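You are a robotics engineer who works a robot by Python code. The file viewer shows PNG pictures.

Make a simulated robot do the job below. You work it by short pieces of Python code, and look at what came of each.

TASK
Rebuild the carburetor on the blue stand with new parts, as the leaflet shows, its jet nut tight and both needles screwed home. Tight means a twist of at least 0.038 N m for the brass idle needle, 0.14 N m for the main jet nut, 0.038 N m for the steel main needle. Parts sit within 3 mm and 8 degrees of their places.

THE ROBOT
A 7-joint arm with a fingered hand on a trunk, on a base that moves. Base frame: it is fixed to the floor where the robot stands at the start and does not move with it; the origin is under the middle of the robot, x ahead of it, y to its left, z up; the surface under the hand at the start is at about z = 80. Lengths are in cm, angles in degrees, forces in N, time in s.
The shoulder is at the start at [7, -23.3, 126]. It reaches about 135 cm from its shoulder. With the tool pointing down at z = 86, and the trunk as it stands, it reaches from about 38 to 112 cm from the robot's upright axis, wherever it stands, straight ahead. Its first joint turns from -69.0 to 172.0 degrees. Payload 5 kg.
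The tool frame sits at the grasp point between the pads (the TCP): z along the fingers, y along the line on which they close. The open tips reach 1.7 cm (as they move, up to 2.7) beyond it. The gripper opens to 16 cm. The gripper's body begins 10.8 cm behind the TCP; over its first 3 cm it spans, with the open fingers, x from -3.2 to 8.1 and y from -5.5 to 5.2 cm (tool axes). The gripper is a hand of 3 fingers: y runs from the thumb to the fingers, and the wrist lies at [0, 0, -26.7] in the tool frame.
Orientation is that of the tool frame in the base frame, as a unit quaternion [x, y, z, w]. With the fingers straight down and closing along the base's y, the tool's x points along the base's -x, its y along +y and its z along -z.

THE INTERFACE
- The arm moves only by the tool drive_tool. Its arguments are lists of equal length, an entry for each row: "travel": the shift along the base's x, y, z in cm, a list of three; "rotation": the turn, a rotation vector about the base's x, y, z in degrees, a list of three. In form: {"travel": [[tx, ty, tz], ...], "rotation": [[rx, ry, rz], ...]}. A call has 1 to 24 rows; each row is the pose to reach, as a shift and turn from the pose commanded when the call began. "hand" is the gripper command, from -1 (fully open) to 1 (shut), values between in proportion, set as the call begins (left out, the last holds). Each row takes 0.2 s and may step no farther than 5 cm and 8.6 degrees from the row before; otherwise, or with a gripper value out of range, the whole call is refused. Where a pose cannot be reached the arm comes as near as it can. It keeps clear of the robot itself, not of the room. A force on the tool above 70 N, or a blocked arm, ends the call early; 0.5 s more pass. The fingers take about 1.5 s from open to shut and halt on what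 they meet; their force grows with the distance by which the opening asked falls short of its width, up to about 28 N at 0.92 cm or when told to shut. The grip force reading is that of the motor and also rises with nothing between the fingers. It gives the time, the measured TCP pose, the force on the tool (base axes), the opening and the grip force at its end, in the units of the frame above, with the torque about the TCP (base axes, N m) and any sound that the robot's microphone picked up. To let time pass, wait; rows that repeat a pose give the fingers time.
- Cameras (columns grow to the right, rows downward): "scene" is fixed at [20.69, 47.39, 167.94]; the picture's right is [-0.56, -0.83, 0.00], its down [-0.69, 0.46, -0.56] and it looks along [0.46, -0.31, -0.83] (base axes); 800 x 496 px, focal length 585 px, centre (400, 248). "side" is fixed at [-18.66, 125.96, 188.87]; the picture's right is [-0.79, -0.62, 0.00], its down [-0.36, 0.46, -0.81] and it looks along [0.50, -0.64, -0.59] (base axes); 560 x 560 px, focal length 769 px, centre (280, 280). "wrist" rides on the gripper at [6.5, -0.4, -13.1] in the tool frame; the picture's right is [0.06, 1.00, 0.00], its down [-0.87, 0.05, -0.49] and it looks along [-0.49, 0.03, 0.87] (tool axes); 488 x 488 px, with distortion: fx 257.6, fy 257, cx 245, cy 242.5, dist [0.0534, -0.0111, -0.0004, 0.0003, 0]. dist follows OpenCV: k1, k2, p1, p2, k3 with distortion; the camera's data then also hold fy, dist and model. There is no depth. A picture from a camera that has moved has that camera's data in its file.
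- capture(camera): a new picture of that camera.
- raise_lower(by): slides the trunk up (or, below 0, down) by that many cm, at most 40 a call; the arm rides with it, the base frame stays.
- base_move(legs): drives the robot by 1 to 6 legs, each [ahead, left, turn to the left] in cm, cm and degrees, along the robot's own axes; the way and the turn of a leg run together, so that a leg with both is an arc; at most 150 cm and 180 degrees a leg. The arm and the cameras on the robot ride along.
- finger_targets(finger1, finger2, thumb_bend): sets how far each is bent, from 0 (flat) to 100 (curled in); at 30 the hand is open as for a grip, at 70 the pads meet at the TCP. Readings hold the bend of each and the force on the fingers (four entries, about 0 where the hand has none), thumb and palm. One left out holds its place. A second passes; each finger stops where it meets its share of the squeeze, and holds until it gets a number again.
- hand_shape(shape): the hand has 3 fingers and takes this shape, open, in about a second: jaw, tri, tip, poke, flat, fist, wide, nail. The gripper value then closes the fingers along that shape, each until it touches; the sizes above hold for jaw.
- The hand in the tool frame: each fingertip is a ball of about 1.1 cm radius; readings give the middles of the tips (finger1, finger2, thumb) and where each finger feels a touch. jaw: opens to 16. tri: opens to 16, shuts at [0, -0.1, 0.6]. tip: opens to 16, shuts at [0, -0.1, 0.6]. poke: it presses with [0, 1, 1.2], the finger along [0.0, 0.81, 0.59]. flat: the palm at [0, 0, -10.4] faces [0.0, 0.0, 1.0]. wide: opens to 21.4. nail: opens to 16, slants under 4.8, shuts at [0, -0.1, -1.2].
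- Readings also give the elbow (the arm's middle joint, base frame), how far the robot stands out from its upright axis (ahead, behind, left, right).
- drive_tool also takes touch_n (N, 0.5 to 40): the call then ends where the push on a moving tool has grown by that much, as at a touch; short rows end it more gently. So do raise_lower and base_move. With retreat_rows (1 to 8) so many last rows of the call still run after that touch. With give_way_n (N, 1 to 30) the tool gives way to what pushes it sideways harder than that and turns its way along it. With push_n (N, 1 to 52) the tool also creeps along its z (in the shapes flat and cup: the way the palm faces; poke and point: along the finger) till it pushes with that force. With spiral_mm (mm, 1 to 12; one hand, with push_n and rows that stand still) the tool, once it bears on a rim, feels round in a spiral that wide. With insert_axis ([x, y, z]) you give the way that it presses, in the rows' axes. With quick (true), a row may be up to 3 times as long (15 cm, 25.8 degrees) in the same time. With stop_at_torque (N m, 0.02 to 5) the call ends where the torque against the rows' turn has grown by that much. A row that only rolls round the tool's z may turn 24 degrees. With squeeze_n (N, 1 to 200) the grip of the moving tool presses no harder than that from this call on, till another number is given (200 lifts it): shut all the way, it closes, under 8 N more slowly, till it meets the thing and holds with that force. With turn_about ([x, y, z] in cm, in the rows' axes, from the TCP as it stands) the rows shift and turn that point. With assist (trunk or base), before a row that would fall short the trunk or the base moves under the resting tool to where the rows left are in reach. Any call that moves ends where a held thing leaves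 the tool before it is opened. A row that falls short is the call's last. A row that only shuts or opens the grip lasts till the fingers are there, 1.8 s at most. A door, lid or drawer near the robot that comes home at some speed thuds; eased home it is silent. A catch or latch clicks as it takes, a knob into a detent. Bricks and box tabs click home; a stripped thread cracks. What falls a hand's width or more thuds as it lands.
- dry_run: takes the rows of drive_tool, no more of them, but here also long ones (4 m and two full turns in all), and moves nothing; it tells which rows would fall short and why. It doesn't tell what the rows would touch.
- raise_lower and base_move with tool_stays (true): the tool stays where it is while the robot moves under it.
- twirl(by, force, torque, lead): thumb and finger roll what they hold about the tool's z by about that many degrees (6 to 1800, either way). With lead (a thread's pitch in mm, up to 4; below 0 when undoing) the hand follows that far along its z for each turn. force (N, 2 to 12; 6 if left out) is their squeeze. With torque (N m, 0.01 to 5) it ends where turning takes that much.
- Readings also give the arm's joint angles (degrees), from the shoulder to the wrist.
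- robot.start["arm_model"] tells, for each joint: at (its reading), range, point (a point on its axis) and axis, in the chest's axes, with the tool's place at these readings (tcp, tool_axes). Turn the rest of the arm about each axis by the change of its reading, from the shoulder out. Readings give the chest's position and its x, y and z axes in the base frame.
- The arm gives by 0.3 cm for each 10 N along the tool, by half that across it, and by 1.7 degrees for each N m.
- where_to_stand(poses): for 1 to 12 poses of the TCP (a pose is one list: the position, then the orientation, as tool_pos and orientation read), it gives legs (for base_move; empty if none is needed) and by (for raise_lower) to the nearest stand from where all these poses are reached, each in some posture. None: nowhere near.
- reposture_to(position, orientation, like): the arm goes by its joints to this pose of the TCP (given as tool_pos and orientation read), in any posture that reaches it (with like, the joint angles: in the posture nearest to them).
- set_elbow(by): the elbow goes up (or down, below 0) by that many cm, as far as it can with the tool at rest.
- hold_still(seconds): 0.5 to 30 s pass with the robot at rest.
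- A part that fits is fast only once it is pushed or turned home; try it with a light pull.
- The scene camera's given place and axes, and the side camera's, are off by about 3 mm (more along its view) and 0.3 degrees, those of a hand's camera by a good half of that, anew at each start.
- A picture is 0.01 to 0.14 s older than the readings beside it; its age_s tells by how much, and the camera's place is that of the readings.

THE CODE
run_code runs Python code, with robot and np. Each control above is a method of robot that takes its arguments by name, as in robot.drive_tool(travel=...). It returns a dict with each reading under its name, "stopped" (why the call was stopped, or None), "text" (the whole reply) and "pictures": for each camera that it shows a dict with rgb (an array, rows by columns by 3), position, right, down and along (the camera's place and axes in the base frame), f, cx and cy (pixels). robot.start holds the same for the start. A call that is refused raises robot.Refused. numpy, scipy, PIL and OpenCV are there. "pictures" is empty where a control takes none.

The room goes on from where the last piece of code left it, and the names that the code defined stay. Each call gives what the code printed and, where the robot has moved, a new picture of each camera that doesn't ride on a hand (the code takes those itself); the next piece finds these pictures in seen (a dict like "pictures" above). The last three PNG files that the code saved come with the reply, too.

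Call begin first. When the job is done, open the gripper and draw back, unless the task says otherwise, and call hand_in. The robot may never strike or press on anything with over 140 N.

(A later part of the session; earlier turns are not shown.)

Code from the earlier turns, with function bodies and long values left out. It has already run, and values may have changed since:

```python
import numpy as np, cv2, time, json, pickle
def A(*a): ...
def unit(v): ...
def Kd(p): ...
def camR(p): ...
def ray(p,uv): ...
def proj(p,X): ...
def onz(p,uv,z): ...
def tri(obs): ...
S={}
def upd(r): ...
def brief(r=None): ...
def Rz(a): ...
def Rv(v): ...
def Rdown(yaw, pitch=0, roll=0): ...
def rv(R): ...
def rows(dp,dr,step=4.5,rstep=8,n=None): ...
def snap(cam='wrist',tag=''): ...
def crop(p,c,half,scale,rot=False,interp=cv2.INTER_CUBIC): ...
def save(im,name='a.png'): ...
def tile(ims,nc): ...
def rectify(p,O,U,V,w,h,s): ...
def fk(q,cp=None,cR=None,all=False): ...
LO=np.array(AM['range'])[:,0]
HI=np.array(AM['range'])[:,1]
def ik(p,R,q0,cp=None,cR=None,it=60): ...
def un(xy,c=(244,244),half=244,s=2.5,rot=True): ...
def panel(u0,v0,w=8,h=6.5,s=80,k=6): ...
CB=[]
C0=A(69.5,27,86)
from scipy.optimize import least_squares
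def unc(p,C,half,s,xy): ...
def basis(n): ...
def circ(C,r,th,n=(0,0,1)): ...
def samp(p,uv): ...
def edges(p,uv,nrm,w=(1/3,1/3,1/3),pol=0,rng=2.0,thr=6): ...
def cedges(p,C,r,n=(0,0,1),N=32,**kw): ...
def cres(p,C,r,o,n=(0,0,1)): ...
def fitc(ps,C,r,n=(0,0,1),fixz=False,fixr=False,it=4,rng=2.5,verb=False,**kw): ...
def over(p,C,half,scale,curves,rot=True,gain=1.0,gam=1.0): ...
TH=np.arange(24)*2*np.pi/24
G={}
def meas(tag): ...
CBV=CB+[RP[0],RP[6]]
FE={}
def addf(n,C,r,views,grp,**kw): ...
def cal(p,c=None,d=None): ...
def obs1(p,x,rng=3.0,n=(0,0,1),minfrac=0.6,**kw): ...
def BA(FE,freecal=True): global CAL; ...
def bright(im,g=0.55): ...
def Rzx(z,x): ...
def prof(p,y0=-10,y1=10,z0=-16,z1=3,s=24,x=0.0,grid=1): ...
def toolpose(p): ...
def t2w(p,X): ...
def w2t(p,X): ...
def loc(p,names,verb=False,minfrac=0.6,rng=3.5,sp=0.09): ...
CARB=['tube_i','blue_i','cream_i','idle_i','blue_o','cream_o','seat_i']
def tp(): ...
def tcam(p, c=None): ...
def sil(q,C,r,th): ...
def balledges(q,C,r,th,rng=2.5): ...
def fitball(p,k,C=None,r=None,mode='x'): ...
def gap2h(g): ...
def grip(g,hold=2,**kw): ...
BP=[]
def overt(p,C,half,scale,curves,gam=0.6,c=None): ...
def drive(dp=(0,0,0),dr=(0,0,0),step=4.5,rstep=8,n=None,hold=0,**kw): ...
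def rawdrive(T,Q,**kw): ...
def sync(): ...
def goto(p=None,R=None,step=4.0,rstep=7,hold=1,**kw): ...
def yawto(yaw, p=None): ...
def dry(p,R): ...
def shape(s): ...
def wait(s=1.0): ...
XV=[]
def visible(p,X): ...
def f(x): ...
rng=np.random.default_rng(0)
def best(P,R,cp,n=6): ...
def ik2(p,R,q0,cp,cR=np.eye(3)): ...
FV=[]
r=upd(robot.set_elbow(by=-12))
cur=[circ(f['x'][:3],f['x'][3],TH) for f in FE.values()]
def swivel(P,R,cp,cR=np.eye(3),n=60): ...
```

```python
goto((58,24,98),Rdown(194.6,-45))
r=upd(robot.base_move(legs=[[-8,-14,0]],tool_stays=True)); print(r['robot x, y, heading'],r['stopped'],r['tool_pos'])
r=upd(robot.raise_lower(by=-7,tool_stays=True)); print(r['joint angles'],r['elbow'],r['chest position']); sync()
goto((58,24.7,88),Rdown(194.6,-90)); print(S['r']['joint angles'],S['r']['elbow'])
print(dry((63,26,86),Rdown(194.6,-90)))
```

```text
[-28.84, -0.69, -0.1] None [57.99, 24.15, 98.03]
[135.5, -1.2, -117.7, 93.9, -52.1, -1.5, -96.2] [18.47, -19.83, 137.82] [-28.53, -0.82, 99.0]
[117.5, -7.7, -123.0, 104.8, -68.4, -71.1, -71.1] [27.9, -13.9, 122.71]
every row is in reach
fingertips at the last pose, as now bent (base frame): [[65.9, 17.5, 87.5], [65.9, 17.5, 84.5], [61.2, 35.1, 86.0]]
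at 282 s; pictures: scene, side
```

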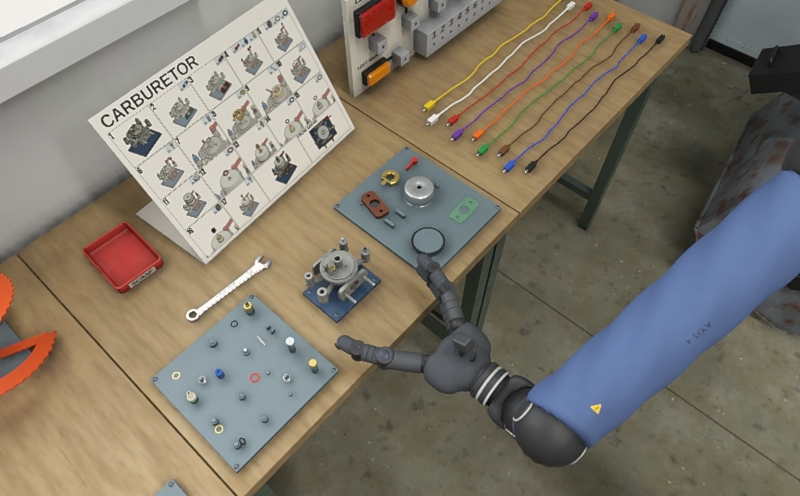

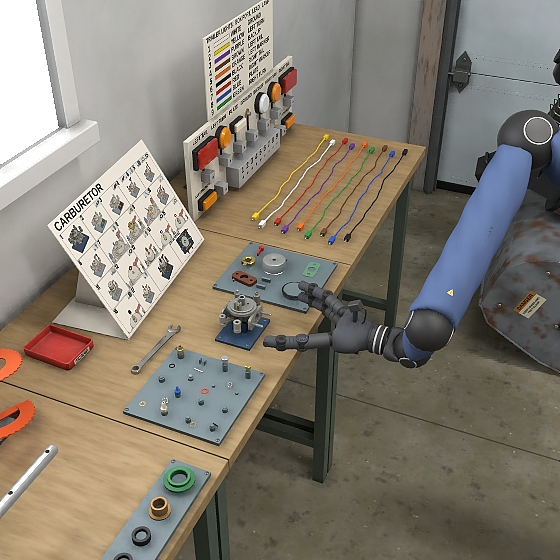

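```python
goto((63,26,85.8),Rdown(194.6,-90)); FV.append(snap(tag='f90c')); print(S['r']['joint angles'],S['r']['elbow']); brief()
goto((58,24.7,88),Rdown(194.6,-90))
loc(FV[-1],CARB+['t1s1','t2s0'],verb=True,sp=0.2,rng=4,minfrac=0.5)
def uno(p,C,half,s,xy,rot=False):
    c=proj(cal(p),A(C)); hx,hy=(half,half) if np.isscalar(half) else half; x,y=xy
    if rot: x=int(2*hx*s)-1-x; y=int(2*hy*s)-1-y
    return A(c[0]-hx+x/s,c[1]-hy+y/s)
def tri2(L): return tri([(cal(p),uv) for p,uv in L])
a=lambda xy:(FV[3],uno(FV[3],(67,27,86),(130,90),5.5,xy)); b=lambda xy:(FV[4],uno(FV[4],(68.7,27.4,87),(130,90),5.5,xy))
f0=lambda xy:(FV[0],uno(FV[0],C0,90,4,xy,True)); f1=lambda xy:(FV[1],uno(FV[1],C0,90,4,xy,True))
print('bore',tri2([a((710,603)),b((700,801)),f1((1121-724,189))]))
print('studL tip',tri2([a((552,679)),b((497,967)),f1((1229-724,100)),f0((491,95))]))
print('studR tip',tri2([a((861,696)),b((894,980)),f1((1020-724,90)),f0((313,85))]))
print('scrFL',tri2([a((426,792)),b((357,945)),f1((1308-724,115)),f0((561,177))]))
print('scrFR',tri2([a((962,822)),f1((950-724,94)),f0((240,160))]))
print('scrBL',tri2([a((483,596)),b((427,603)),f1((1277-724,315))]))
print('scrBR',tri2([a((920,622)),f0((230,387))]))
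print('plate FL top',tri2([a((368,820)),f1((1343-724,78)),f0((591,148))]))
print('plate FR top',tri2([a((1018,852)),f1((918-724,54)),f0((214,130))]))
save(over(FV[-1],(66,26.8,85.5),(130,90),5.5,cur[:7],rot=False,gam=0.8),'a.png')
```

```text
[117.2, -8.4, -128.6, 99.0, -48.7, -69.6, -86.1] [28.15, -13.23, 122.03]
t 283.3 pos [63.24, 26.1, 85.84] q [0.701, 0.091, 0.701, -0.091] F [0.1, -0.1, 0.2] T [0.01, 0.0, 0.02] gap 15.89 gf 0.1 ff [0.0, 0.0, 0.1, 0.1, 0.0, 0.0] stop None
loc [ 0.091  0.002  0.074 -0.015 -0.036 -0.026] [('tube_i', np.float64(1.25)), ('blue_i', np.float64(0.47)), ('cream_i', np.float64(0.14)), ('idle_i', np.float64(0.78)), ('cream_o', np.float64(0.06)), ('seat_i', np.float64(0.79)), ('t1s1', np.float64(0.11))]
bore (array([65.4  , 26.595, 84.966]), [[-0.16, -0.03], [-0.16, 0.24], [0.28, -0.15]])
studL tip (array([62.602, 28.156, 84.927]), [[-0.43, 0.04], [0.33, 0.75], [-0.33, -0.66], [0.4, 0.06]])
studR tip (array([63.706, 23.895, 84.968]), [[-0.02, -0.28], [-0.13, 1.11], [-0.16, -0.32], [0.27, -0.19]])
scrFL (array([64.354, 31.093, 80.843]), [[-0.18, -0.09], [-0.15, 0.53], [-0.08, -0.26], [0.3, -0.07]])
scrFR (array([66.654, 22.183, 80.815]), [[-0.23, 0.03], [0.24, -0.05], [-0.03, 0.04]])
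scrBL (array([70.675, 32.687, 80.926]), [[0.09, -0.04], [-0.24, 0.47], [0.1, -0.36]])
scrBR (array([72.96 , 23.856, 80.906]), [[-0.21, -0.0], [0.21, 0.03]])
plate FL top (array([63.223, 31.597, 80.855]), [[-0.18, 0.86], [-0.47, -1.56], [0.56, 0.74]])
plate FR top (array([65.946, 21.191, 80.878]), [[-0.45, 0.98], [0.47, -1.72], [-0.08, 0.89]])
at 284 s; pictures: scene, side, a.png
```

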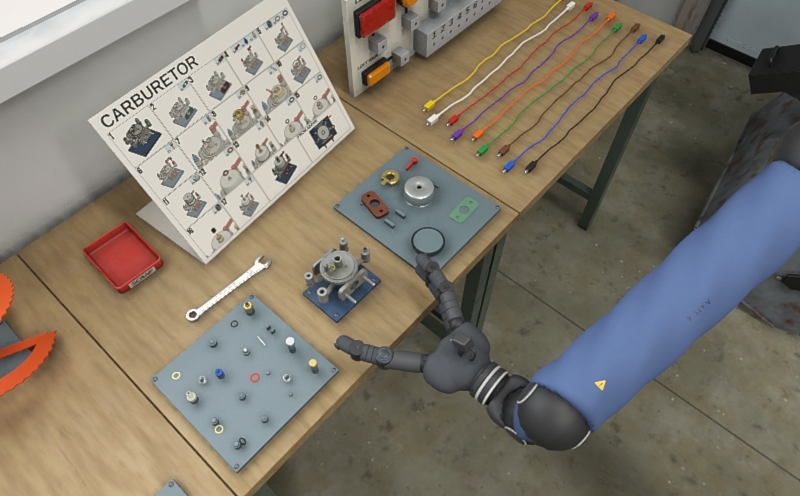

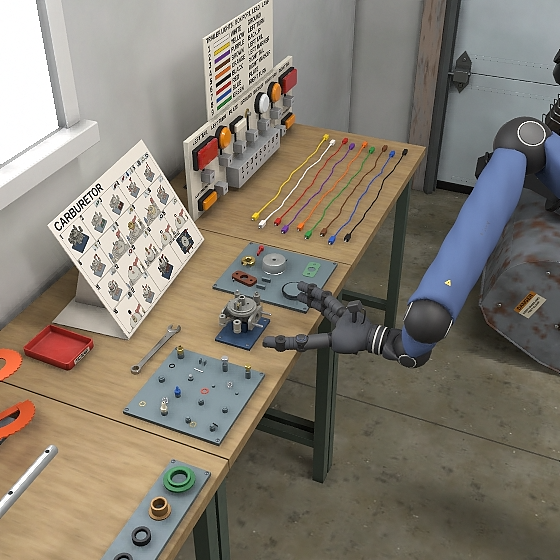

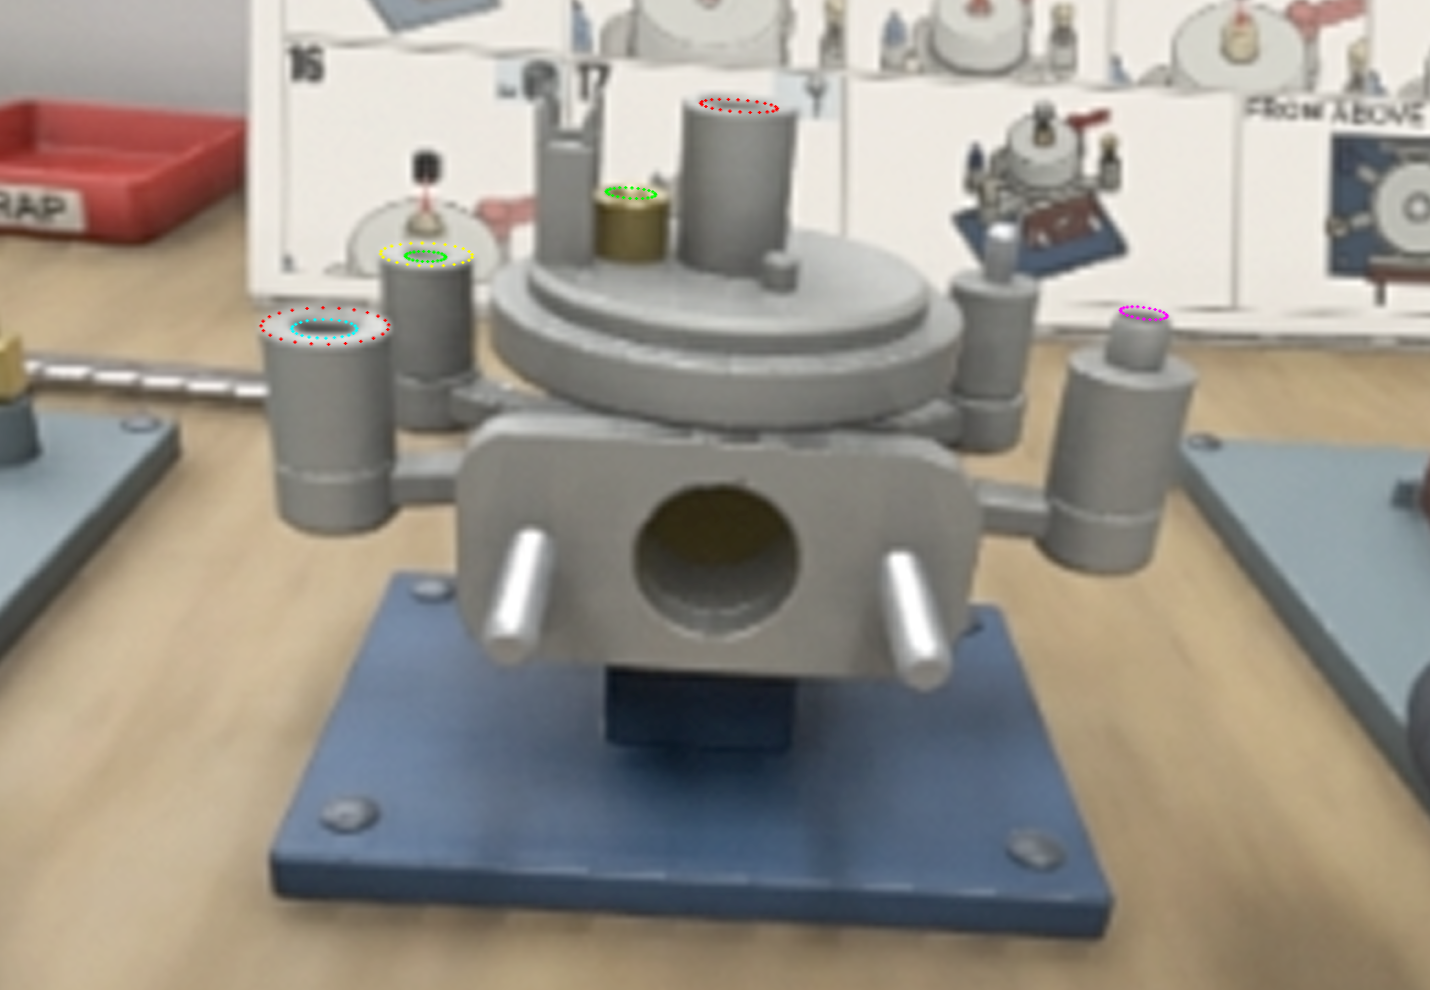

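```python
lib8 = r'''
def fitp(q,C,r,n=(0,0,1),rng=2.5,it=4,fixr=False,**kw):
    a,b=basis(n); C=A(C); x=A(0,0,r)
    for k in range(it):
        o=cedges(q,C+a*x[0]+b*x[1],x[2],n,rng=rng if k<it-2 else 1.25,**kw)
        if len(o[0])<6: return None,0
        s=least_squares(lambda y:np.r_[cres(q,C+a*y[0]+b*y[1],y[2],o,n),(y[2]-r)*(1000 if fixr else 5)],x,loss='cauchy',f_scale=0.3); x=s.x
    return np.r_[C+a*x[0]+b*x[1],x[2]],(abs(s.fun[:-1])<0.4).sum()/32
def obs1(p,x,rng=3.0,n=(0,0,1),minfrac=0.6,**kw):
    q=cal(p); u=proj(q,x[:3]); v=unit(x[:3]-q['position'])
    if u.min()<8 or u.max()>480 or v@q['along']<0.5 or abs(v@A(n))<0.4: return None
    y,good=fitp(q,x[:3],x[3],n,rng=rng,**kw)
    if y is None or good<minfrac or abs(y[3]-x[3])>0.07: return None
    return proj(q,y[:3]),good,y[3]
def kfobs(q,kq,X,n=None,half=7,srch=5,up=4):
    # q,kq: calibrated cameras; the patch of kq round X, warped by the plane (X,n) into q
    X=A(X); u=proj(q,X)
    if u.min()<half+srch+2 or u.max()>485-half-srch: return None
    n=unit(kq['position']-X) if n is None else A(n)
    def grid(h):
        g=np.arange(-h*up,h*up+1)/up; gx,gy=np.meshgrid(g,g); return np.c_[gx.ravel(),gy.ravel()]+u,gx.shape
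    uv,sh=grid(half); v=ray(q,uv); W=q['position']+v*(((X-q['position'])@n)/(v@n))[:,None]
    m=proj(kq,W).reshape(sh+(2,)).astype(np.float32)
    T=cv2.remap(kq['rgb'].astype(np.float32),m[...,0],m[...,1],cv2.INTER_CUBIC)
    uv,sh=grid(half+srch); m=uv.reshape(sh+(2,)).astype(np.float32)
    I=cv2.remap(q['rgb'].astype(np.float32),m[...,0],m[...,1],cv2.INTER_CUBIC)
    c=cv2.matchTemplate(I,T,cv2.TM_CCOEFF_NORMED); j,i=np.unravel_index(c.argmax(),c.shape)
    if min(i,j)==0 or max(i,j)==c.shape[0]-1: return None
    di=0.5*(c[j,i-1]-c[j,i+1])/(c[j,i-1]-2*c[j,i]+c[j,i+1]); dj=0.5*(c[j-1,i]-c[j+1,i])/(c[j-1,i]-2*c[j,i]+c[j+1,i])
    return u+A(i+di,j+dj)/up-srch,c.max()
KP={}
def loc(p,names,verb=False,minfrac=0.6,rng=3.5,sp=0.1,ncc=0.93,d0=None):
    p['d']=np.zeros(6) if d0 is None else A(d0); O=[]
    for it in range(2):
        O=[]
        for n in names:
            if n in KP:
                k=KP[n]; o=kfobs(cal(p),cal(k['kf']),k['X'],k.get('n'),k.get('half',7),srch=6 if it==0 else 3)
                if o is not None and o[1]>ncc: O.append((n,o[0],o[1],k['X']))
            else:
                f=FE[n]; o=obs1(p,f['x'],rng=rng if it==0 else 1.8,minfrac=minfrac,**f['kw'])
                if o is not None: O.append((n,o[0],o[1],f['x'][:3]))
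        if not O:
            print('no features'); p['d']=np.zeros(6); return 0
        X=np.array([o[3] for o in O]); uv=np.array([o[1] for o in O]); sg=A(sp,sp,sp*0.8,.06,.06,.06)
        def g(d):
            e=(proj(cal(p,None,d),X)-uv).ravel()/0.1
            return np.r_[np.sign(e)*np.sqrt(4*np.log1p(e*e/4)),d/sg]
        def g0(d): return np.r_[(proj(cal(p,None,d),X)-uv).ravel()/0.3,d/sg]
        s=least_squares(g,least_squares(g0,p['d'],loss='soft_l1').x); p['d']=s.x
    res=proj(cal(p),X)-uv; p['sd']=np.sqrt(np.diag(np.linalg.inv(s.jac.T@s.jac)))[:3]
    if verb: print('loc',p['d'],'sd',p['sd'],' '.join('%s:%.2f'%(o[0],np.linalg.norm(e)) for o,e in zip(O,res)))
    return len(O)
'''
open('lib8.py','w').write(lib8); exec(lib8)
YAW=14.63; e1=A(np.cos(np.radians(YAW)),np.sin(np.radians(YAW)),0); e2=np.cross([0,0,1],e1); ez=A(0,0,1)
allc=CBV+FV+XV
FE['bore']=dict(x=A(65.4,26.6,84.966,0.97),views=FV[1:]+[CB[1]],kw=dict(n=tuple(e1),pol=1),grp='carb')
for n,X in [('cFL',(64.354,31.093,80.88)),('cFR',(66.654,22.183,80.88)),('cBL',(70.675,32.687,80.9)),('cBR',(72.96,23.856,80.9))]:
    FE[n]=dict(x=np.r_[X,0.42],views=allc,kw=dict(w=(1,0,-0.6),pol=-1),grp='carb')
FE['tube_o']=dict(x=np.r_[FE['tube_i']['x'][:3],0.7],views=allc,kw=dict(pol=-1),grp='carb')
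for n in CARB: FE[n]['views']=FE[n]['views']+FV
for n in ['t1s1','t2s0']: FE[n]['views']=FE[n]['views']+FV[1:]
for it in range(2): ids,D=BA(FE,freecal=False)
CC=FE['tube_i']['x'][:3].copy(); CC[2]=0
def cf(X): X=A(X); return np.r_[(X[:3]-CC)@e1,(X[:3]-CC)@e2,X[2],X[3:]]
def cw(a,b,z): return CC+a*e1+b*e2+z*ez
for n,f in FE.items():
    if f['grp']=='carb': print(n,f['x'],cf(f['x']),f['n'])
print(FV[-1]['d'],FE['t2s2']['x'],FE['gC']['x'])
```

```text
CAL [-0.052  0.035  0.15  -0.11   0.03  -0.04   0.   ] sd [0. 0. 0. 0. 0. 0. 0.] rms 0.07244946618266897 373
CAL [-0.052  0.035  0.15  -0.11   0.03  -0.04   0.   ] sd [0. 0. 0. 0. 0. 0. 0.] rms 0.07448129944671036 380
tube_i [68.709 27.482 89.472  0.474] [ 0.     0.    89.472  0.474] 21
blue_i [70.124 32.389 86.718  0.291] [ 2.609  4.39  86.718  0.291] 20
cream_i [66.297 32.018 86.711  0.392] [-1.188  4.998 86.711  0.392] 20
idle_i [69.035 22.188 87.51   0.281] [-1.021 -5.205 87.51   0.281] 21
blue_o [70.124 32.371 86.75   0.666] [ 2.605  4.373 86.75   0.666] 20
cream_o [66.297 32.001 86.751  0.765] [-1.192  4.982 86.751  0.765] 20
seat_i [68.382 28.733 88.364  0.315] [-0.     1.293 88.364  0.315] 16
bore [65.425 26.628 84.879  0.982] [-3.393  0.003 84.879  0.982] 5
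cFL [64.354 31.093 80.88   0.42 ] [-3.301  4.594 80.88   0.42 ] 0
cFR [66.641 22.2   80.879  0.325] [-3.335 -4.589 80.879  0.325] 9
cBL [70.675 32.687 80.9    0.42 ] [ 3.217  4.54  80.9    0.42 ] 0
cBR [72.96  23.856 80.9    0.42 ] [ 3.198 -4.582 80.9    0.42 ] 0
tube_o [68.707 27.48  89.507  0.695] [-0.002 -0.001 89.507  0.695] 21
[ 0.036  0.01   0.068  0.036 -0.007 -0.007] [62.075 13.583 80.902  0.413] [69.989  0.038 81.021  0.984]
at 284 s; pictures: none, as the robot has not moved
```

```python
def seg(a,b,n=8): return A(a)+np.linspace(0,1,n)[:,None]*(A(b)-A(a))
ZB=84.88
M=[np.r_[circ(cw(-5.8,2.2,ZB),0.25,TH[::2],e1),circ(cw(-5.8,-2.2,ZB),0.25,TH[::2],e1),circ(cw(-3.39,2.2,ZB),0.25,TH[::2],e1),circ(cw(-3.39,-2.2,ZB),0.25,TH[::2],e1)],
circ(FE['bore']['x'][:3],0.98,TH,e1)]
T48=np.arange(64)*np.pi/32
for nm,C,r,kw in [('deck',cw(0,0,87.55),2.55,dict(pol=0)),('rim',cw(0,0,87.2),3.0,dict(pol=-1)),('idle_sh',cw(-1.02,-5.205,86.85),0.76,dict(pol=0)),('lever_sh',cw(3.2,-4.3,86.75),0.68,dict(pol=0)),('lever_pin',cw(3.2,-4.3,87.45),0.25,dict(pol=0)),('seat_o',cw(0,1.293,88.38),0.47,dict(w=(1,0,-1),pol=-1))]:
    x=fitc(CBV+FV[:2]+[FV[4]],C,r,**kw); G[nm]=x; print(nm,cf(x)); M.append(circ(x[:3],x[3],T48 if r>1 else TH))
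save(over(FV[-1],(66,26.8,86.5),(110,70),6.5,M,rot=False,gam=0.8),'a.png')
save(over(FV[4],(68.7,27.4,86),(110,90),6.5,M,rot=False,gam=0.8),'b.png')
save(over(CB[4],(67.7,27.4,86),(100,90),6.5,M,rot=True,gam=0.8),'c.png')
```

```text
deck [-0.004  0.025 87.4    2.567]
rim [-0.    -0.008 87.128  3.074]
idle_sh [-1.015 -5.201 86.823  0.782]
lever_sh [ 3.176 -4.202 86.731  0.672]
lever_pin [ 3.189 -4.2   87.495  0.177]
seat_o [-0.006  1.289 88.335  0.51 ]
at 284 s; pictures: a.png, b.png, c.png
```

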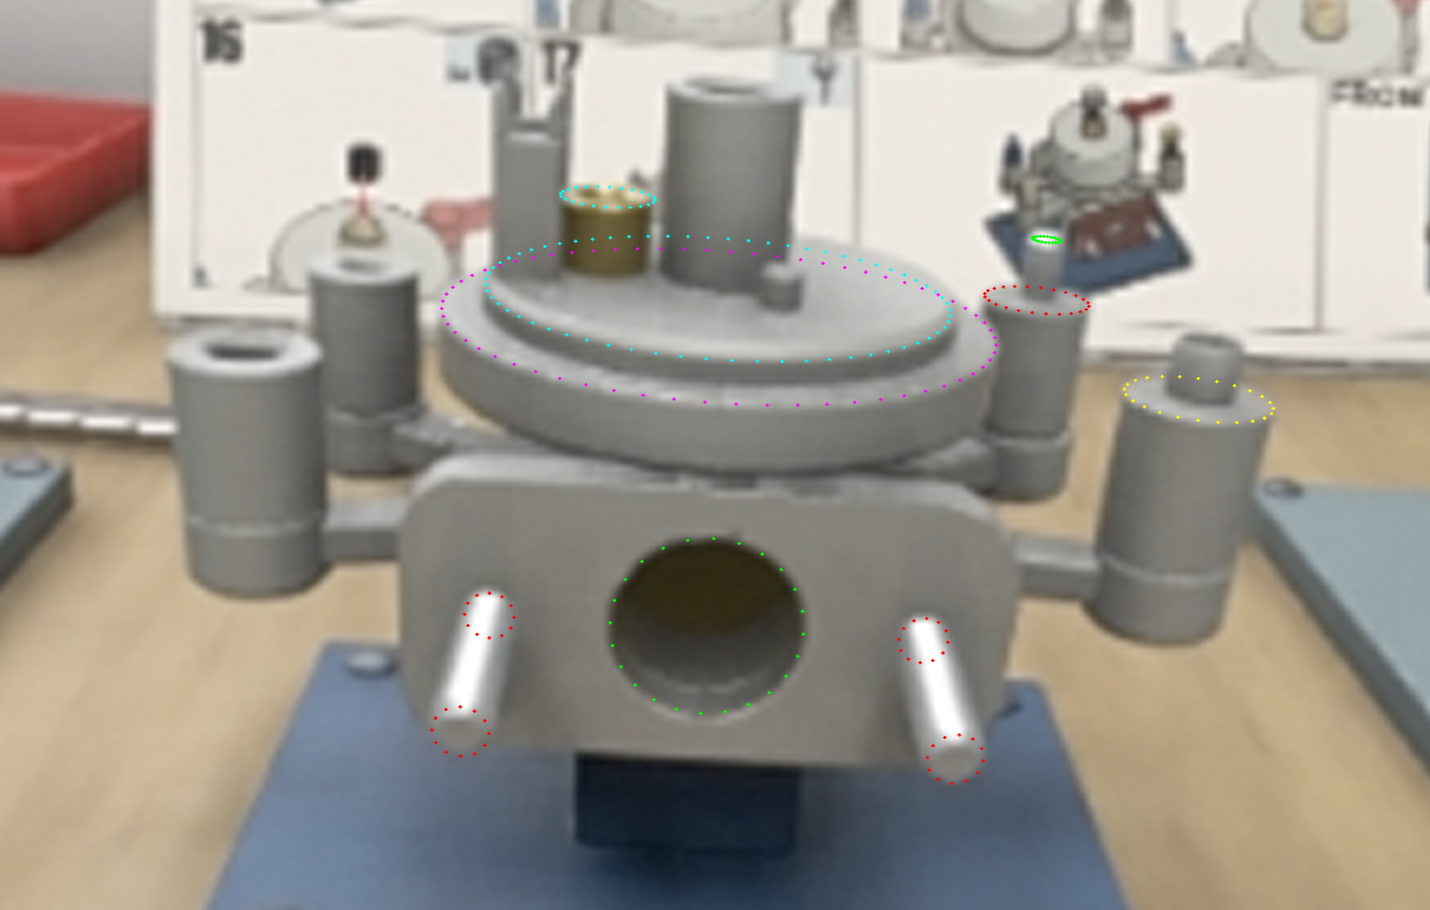

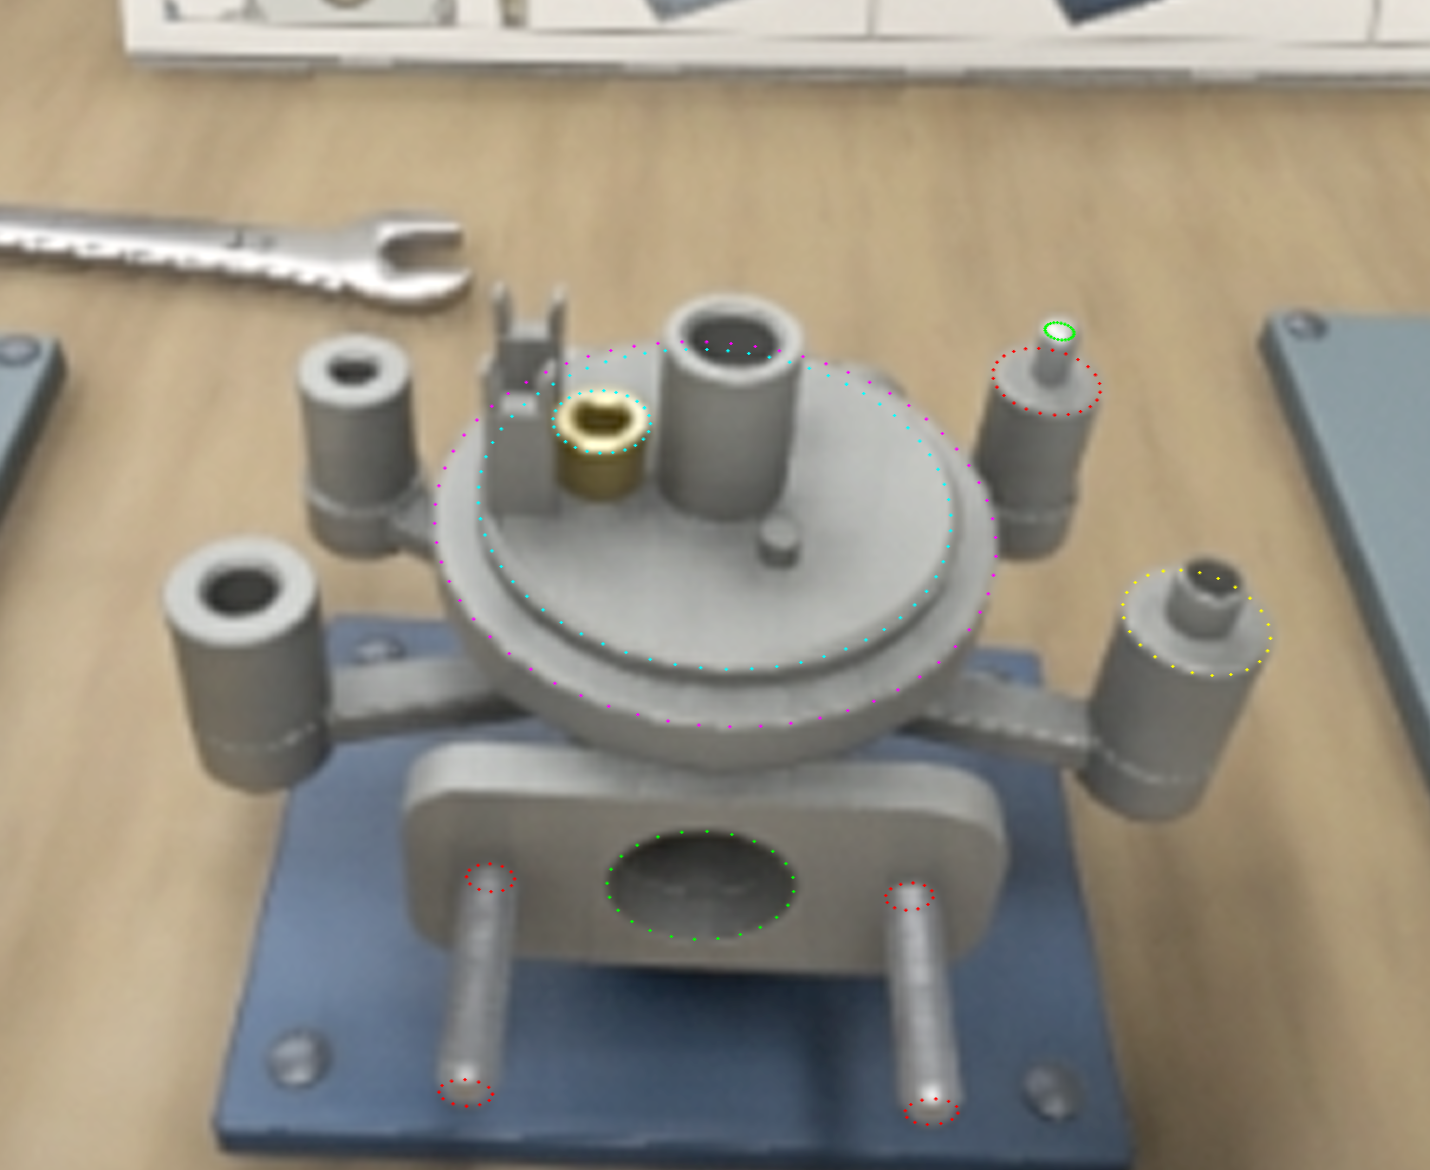

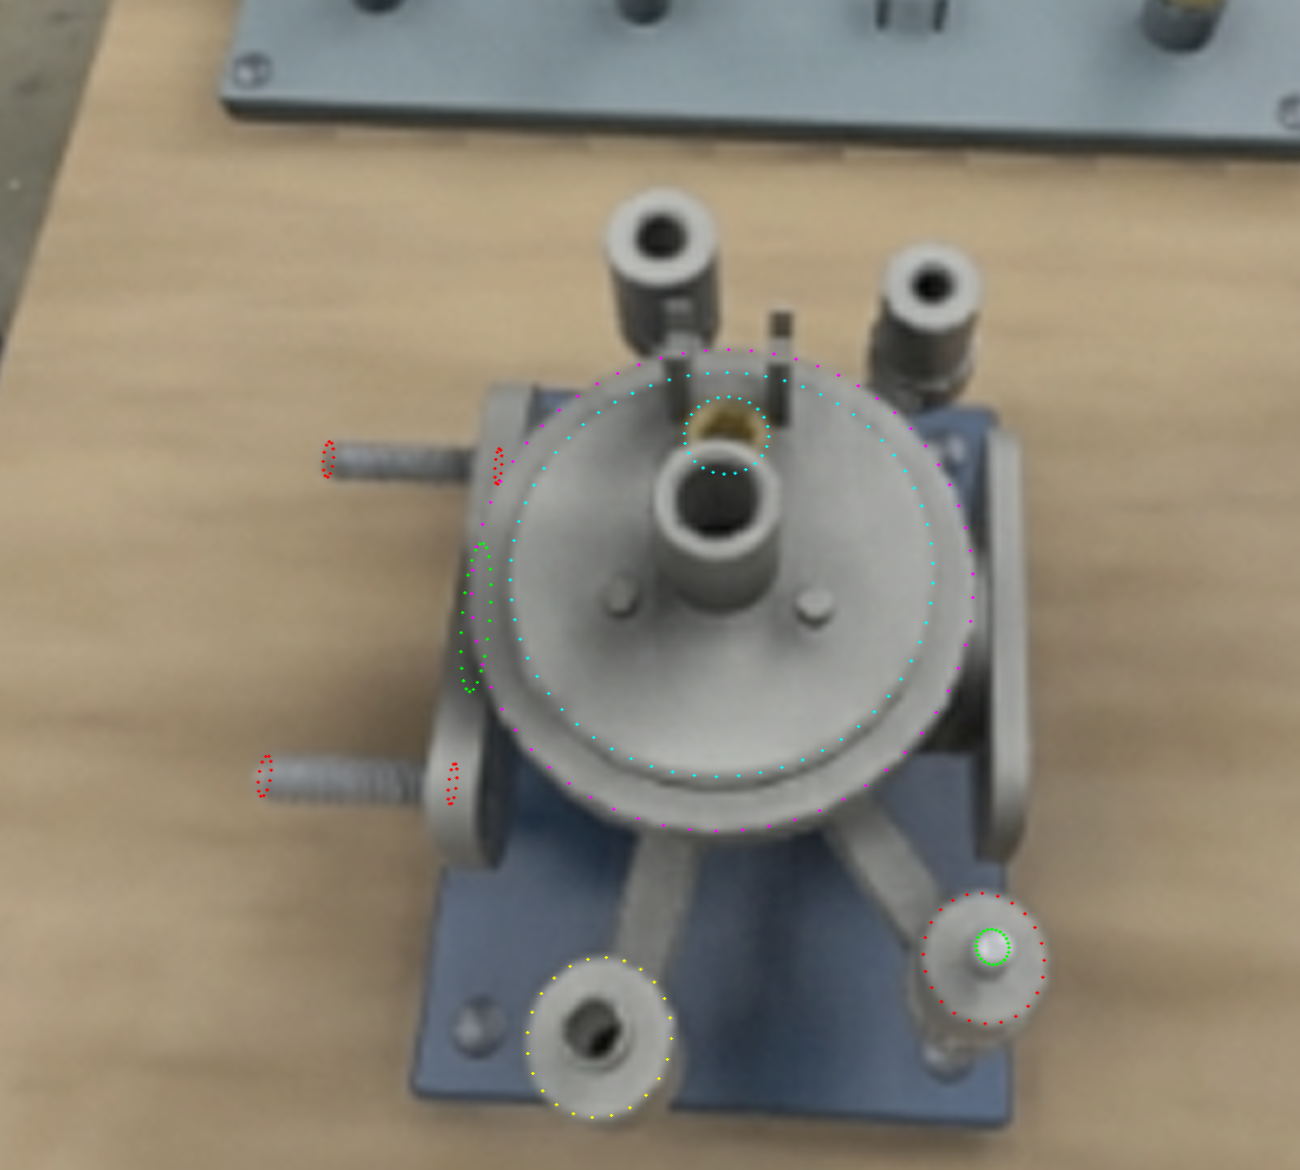

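```python
p=BP[-3]; q=tcam(p)
for xy in [(843,548),(860,560),(835,515),(405,357),(432,345),(443,322),(385,703)]:
    uv=uno(q,(0,0,-1),(90,60),7,xy,True); print(xy,[onz(q,uv,z)[:2] for z in (0,-0.15)])
goto((58,22,98),Rdown(194.6,-45)); goto((62,12,95),Rdown(194.6))
shape('nail'); grip(2.5,hold=3)
print(dry((70.6,-2,84),Rdown(197.7)))
goto((70.6,-2,86),Rdown(197.7)); print(S['r']['joint angles'],S['r']['elbow']); p=snap(); 
TR2=['t2s0','t2s1','t2s2','t2s3','bowl_i','gA','gB','gC','sA','sB']
loc(p,TR2,verb=True)
save(over(p,t2w(p,(0,0,0)),170,3.5,[circ(FE[k]['x'][:3],FE[k]['x'][3],TH) for k in TR2],gam=0.7),'a.png')
```

```text
(843, 548) [array([ 0.502, -1.707]), array([ 0.571, -1.692])]
(860, 560) [array([ 0.596, -1.839]), array([ 0.664, -1.823])]
(835, 515) [array([ 0.221, -1.643]), array([ 0.293, -1.629])]
(405, 357) [array([-1.007,  1.926]), array([-0.92 ,  1.898])]
(432, 345) [array([-1.136,  1.716]), array([-1.048,  1.691])]
(443, 322) [array([-1.365,  1.65 ]), array([-1.275,  1.626])]
(385, 703) [array([1.982, 1.699]), array([2.033, 1.675])]
every row is in reach
fingertips at the last pose, as now bent (base frame): [[72.8, -3.6, 85.1], [69.9, -4.5, 85.1], [69.9, 0.5, 85.3]]
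[120.8, -3.8, -140.9, 51.9, -66.6, 55.4, -144.8] [27.27, -18.09, 125.07]
loc [ 0.134 -0.012 -0.015 -0.038 -0.055 -0.032] sd [0.016 0.014 0.012] t2s2:0.08 bowl_i:0.07 gA:0.11 gB:0.15 gC:0.06
at 294 s; pictures: scene, side, a.png
```

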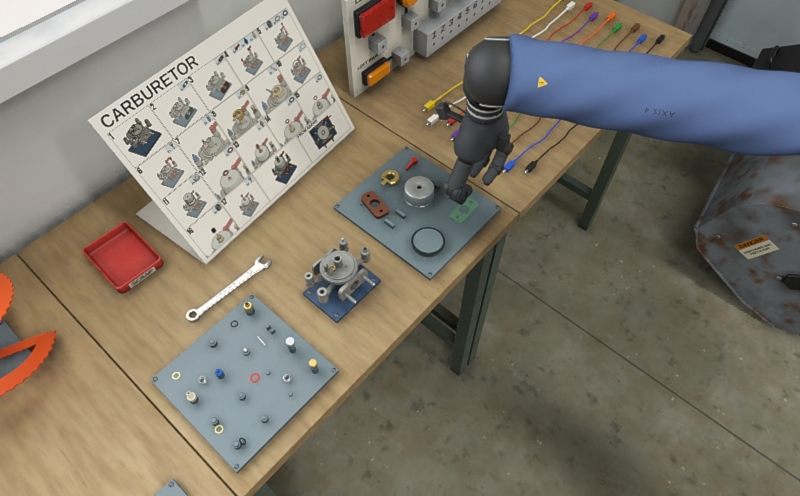

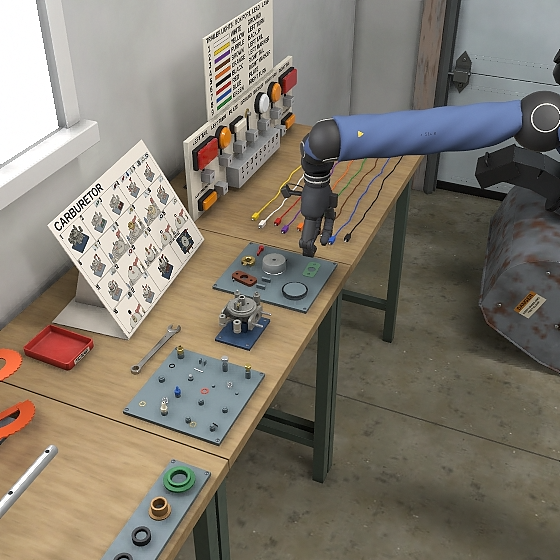

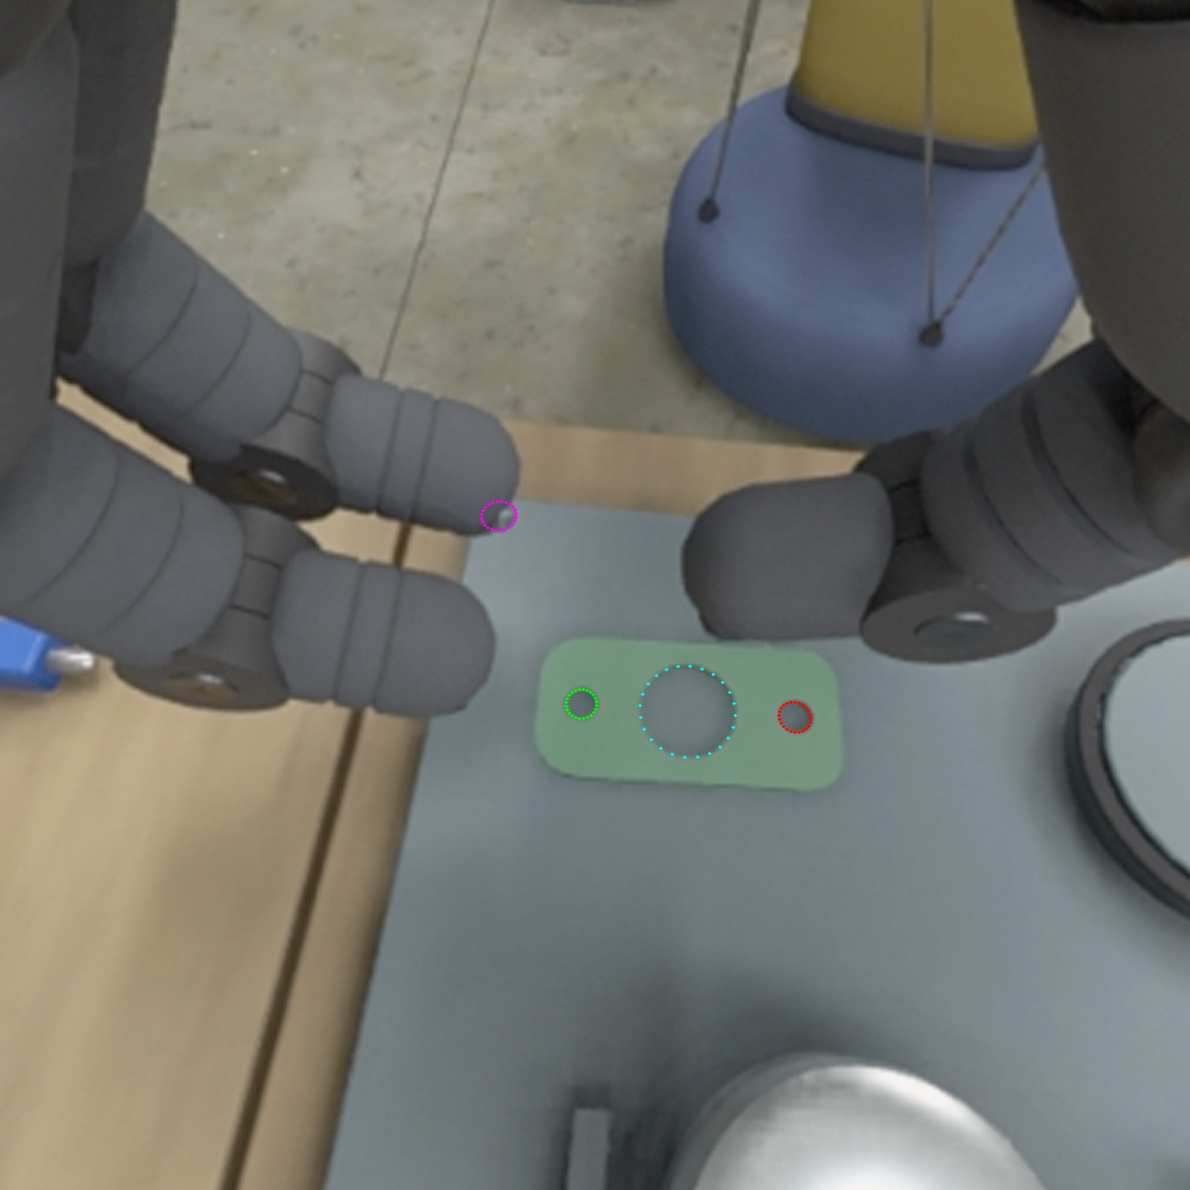

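```python
lib9 = r'''
def servo(P,R,names,tol=0.025,n=8,verb=False,pt=(0,0,0),wz=1.0,rtol=0.35,**kw):
    # bring the tool point pt to the world point P, by the hand camera
    P=A(P); pt=A(pt); k=0
    for i in range(n+1):
        p=snap(); m=loc(p,names,**kw)
        if m<2: print('servo: too few features',m); return p
        t,Rt=toolpose(p); e=P-(t+Rt@pt); er=rv(R@Rt.T)
        if verb: print(' servo',e,er,m)
        if np.linalg.norm(e*A(1,1,wz) if np.isscalar(wz) else e*A(wz))<tol and np.linalg.norm(er)<rtol or i==n: break
        if np.linalg.norm(er)<rtol*0.7: er=np.zeros(3)
        dp=e-(Rv(er)@Rt@pt-Rt@pt)
        drive(dp*(1 if np.linalg.norm(dp)>0.12 else 0.8),er,hold=1)
    p['err']=e; p['rerr']=er
    print('servo end',e,er,'it',i,'n',m)
    return p
def ff(): return S['r']['finger forces']
def mf(): return S['r'].get('mean force',S['r']['wrist_force'])
def st(tag=''):
    r=S['r']; print(tag,'z',r['tool_pos'][2],'gap',r['finger_gap'],'gf',r['gripper_force'],'ff',ff(),'F',mf(),'T',r['torque'],'tips',r['fingertips'],r['stopped'] or '',{k:v for k,v in r.items() if k in('sound','sounds','heard','touches','touch')} or '')
def rrect(C,u,v,L,W,r,n=6):
    o=[]
    for sx,sy,a0 in[(1,1,0),(-1,1,90),(-1,-1,180),(1,-1,270)]:
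        for a in np.radians(np.linspace(a0,a0+90,n)): o.append(A(C)+u*(sx*(L/2-r)+r*np.cos(a))+v*(sy*(W/2-r)+r*np.sin(a)))
    return np.array(o)
'''
open('lib9.py','w').write(lib9); exec(lib9)
gC=FE['gC']['x'][:3].copy(); gu=unit(np.r_[(FE['gB']['x']-FE['gA']['x'])[:2],0]); gv=np.cross(ez,gu); gy=np.degrees(np.arctan2(gu[1],gu[0]))-90+360; print(gy)
im=rectify(cal(p),gC-gu*4-gv*2.5,gu,gv,8,5,150).copy()
for X in rrect((4,2.5),A(1,0),A(0,1),6.4,3.0,0.8): cv2.circle(im,tuple((X*150).astype(int)),2,(255,0,0),-1)
save(im,'a.png')
grip(2.1,hold=3)
goto(gC+gu*2.02+ez*1.5,Rdown(gy))
p=servo(gC+gu*2.02+ez*0.6,Rdown(gy),TR2,verb=True); st()
print([fitball(p,k) for k in range(3)])
save(over(p,t2w(p,(0,-1,0)),(110,70),6,[circ(FE[k]['x'][:3],FE[k]['x'][3],TH) for k in TR2],gam=0.7),'b.png')
```

```text
197.70313945899588
 servo [ 0.064 -0.193 -0.903] [-0.139 -0.213  0.102] 2
 servo [-0.001  0.041  0.035] [0.104 0.139 0.031] 2
 servo [ 0.008  0.011 -0.031] [ 0.076  0.141 -0.052] 2
 servo [ 0.013  0.008 -0.034] [ 0.079  0.143 -0.053] 2
 servo [-0.034  0.019  0.009] [ 0.072  0.132 -0.059] 2
 servo [-0.019  0.024  0.008] [ 0.08   0.142 -0.053] 2
 servo [-0.025  0.028  0.006] [ 0.081  0.143 -0.04 ] 2
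 servo [-0.031 -0.12  -0.062] [ 0.048  0.152 -0.106] 2
 servo [0.039 0.031 0.062] [ 0.125  0.258 -0.034] 2
servo end [0.039 0.031 0.062] [ 0.125  0.258 -0.034] it 8 n 2
 z 81.61 gap 1.98 gf 0.2 ff [0.0, 0.1, 0.0, 0.1, 0.0, 0.0] F [-0.5, 0.1, -0.1] T [-0.02, -0.01, -0.02] tips [[1.49, 2.18, -1.16], [-1.48, 2.13, -1.25], [-0.01, -2.25, -1.32]]  
[(array([ 1.5  ,  2.121, -1.044]), 6), (array([-1.5  ,  2.061, -1.227]), 21), (array([ 0.   , -2.2  , -1.328]), 18)]
at 301 s; pictures: scene, side, a.png, b.png
```

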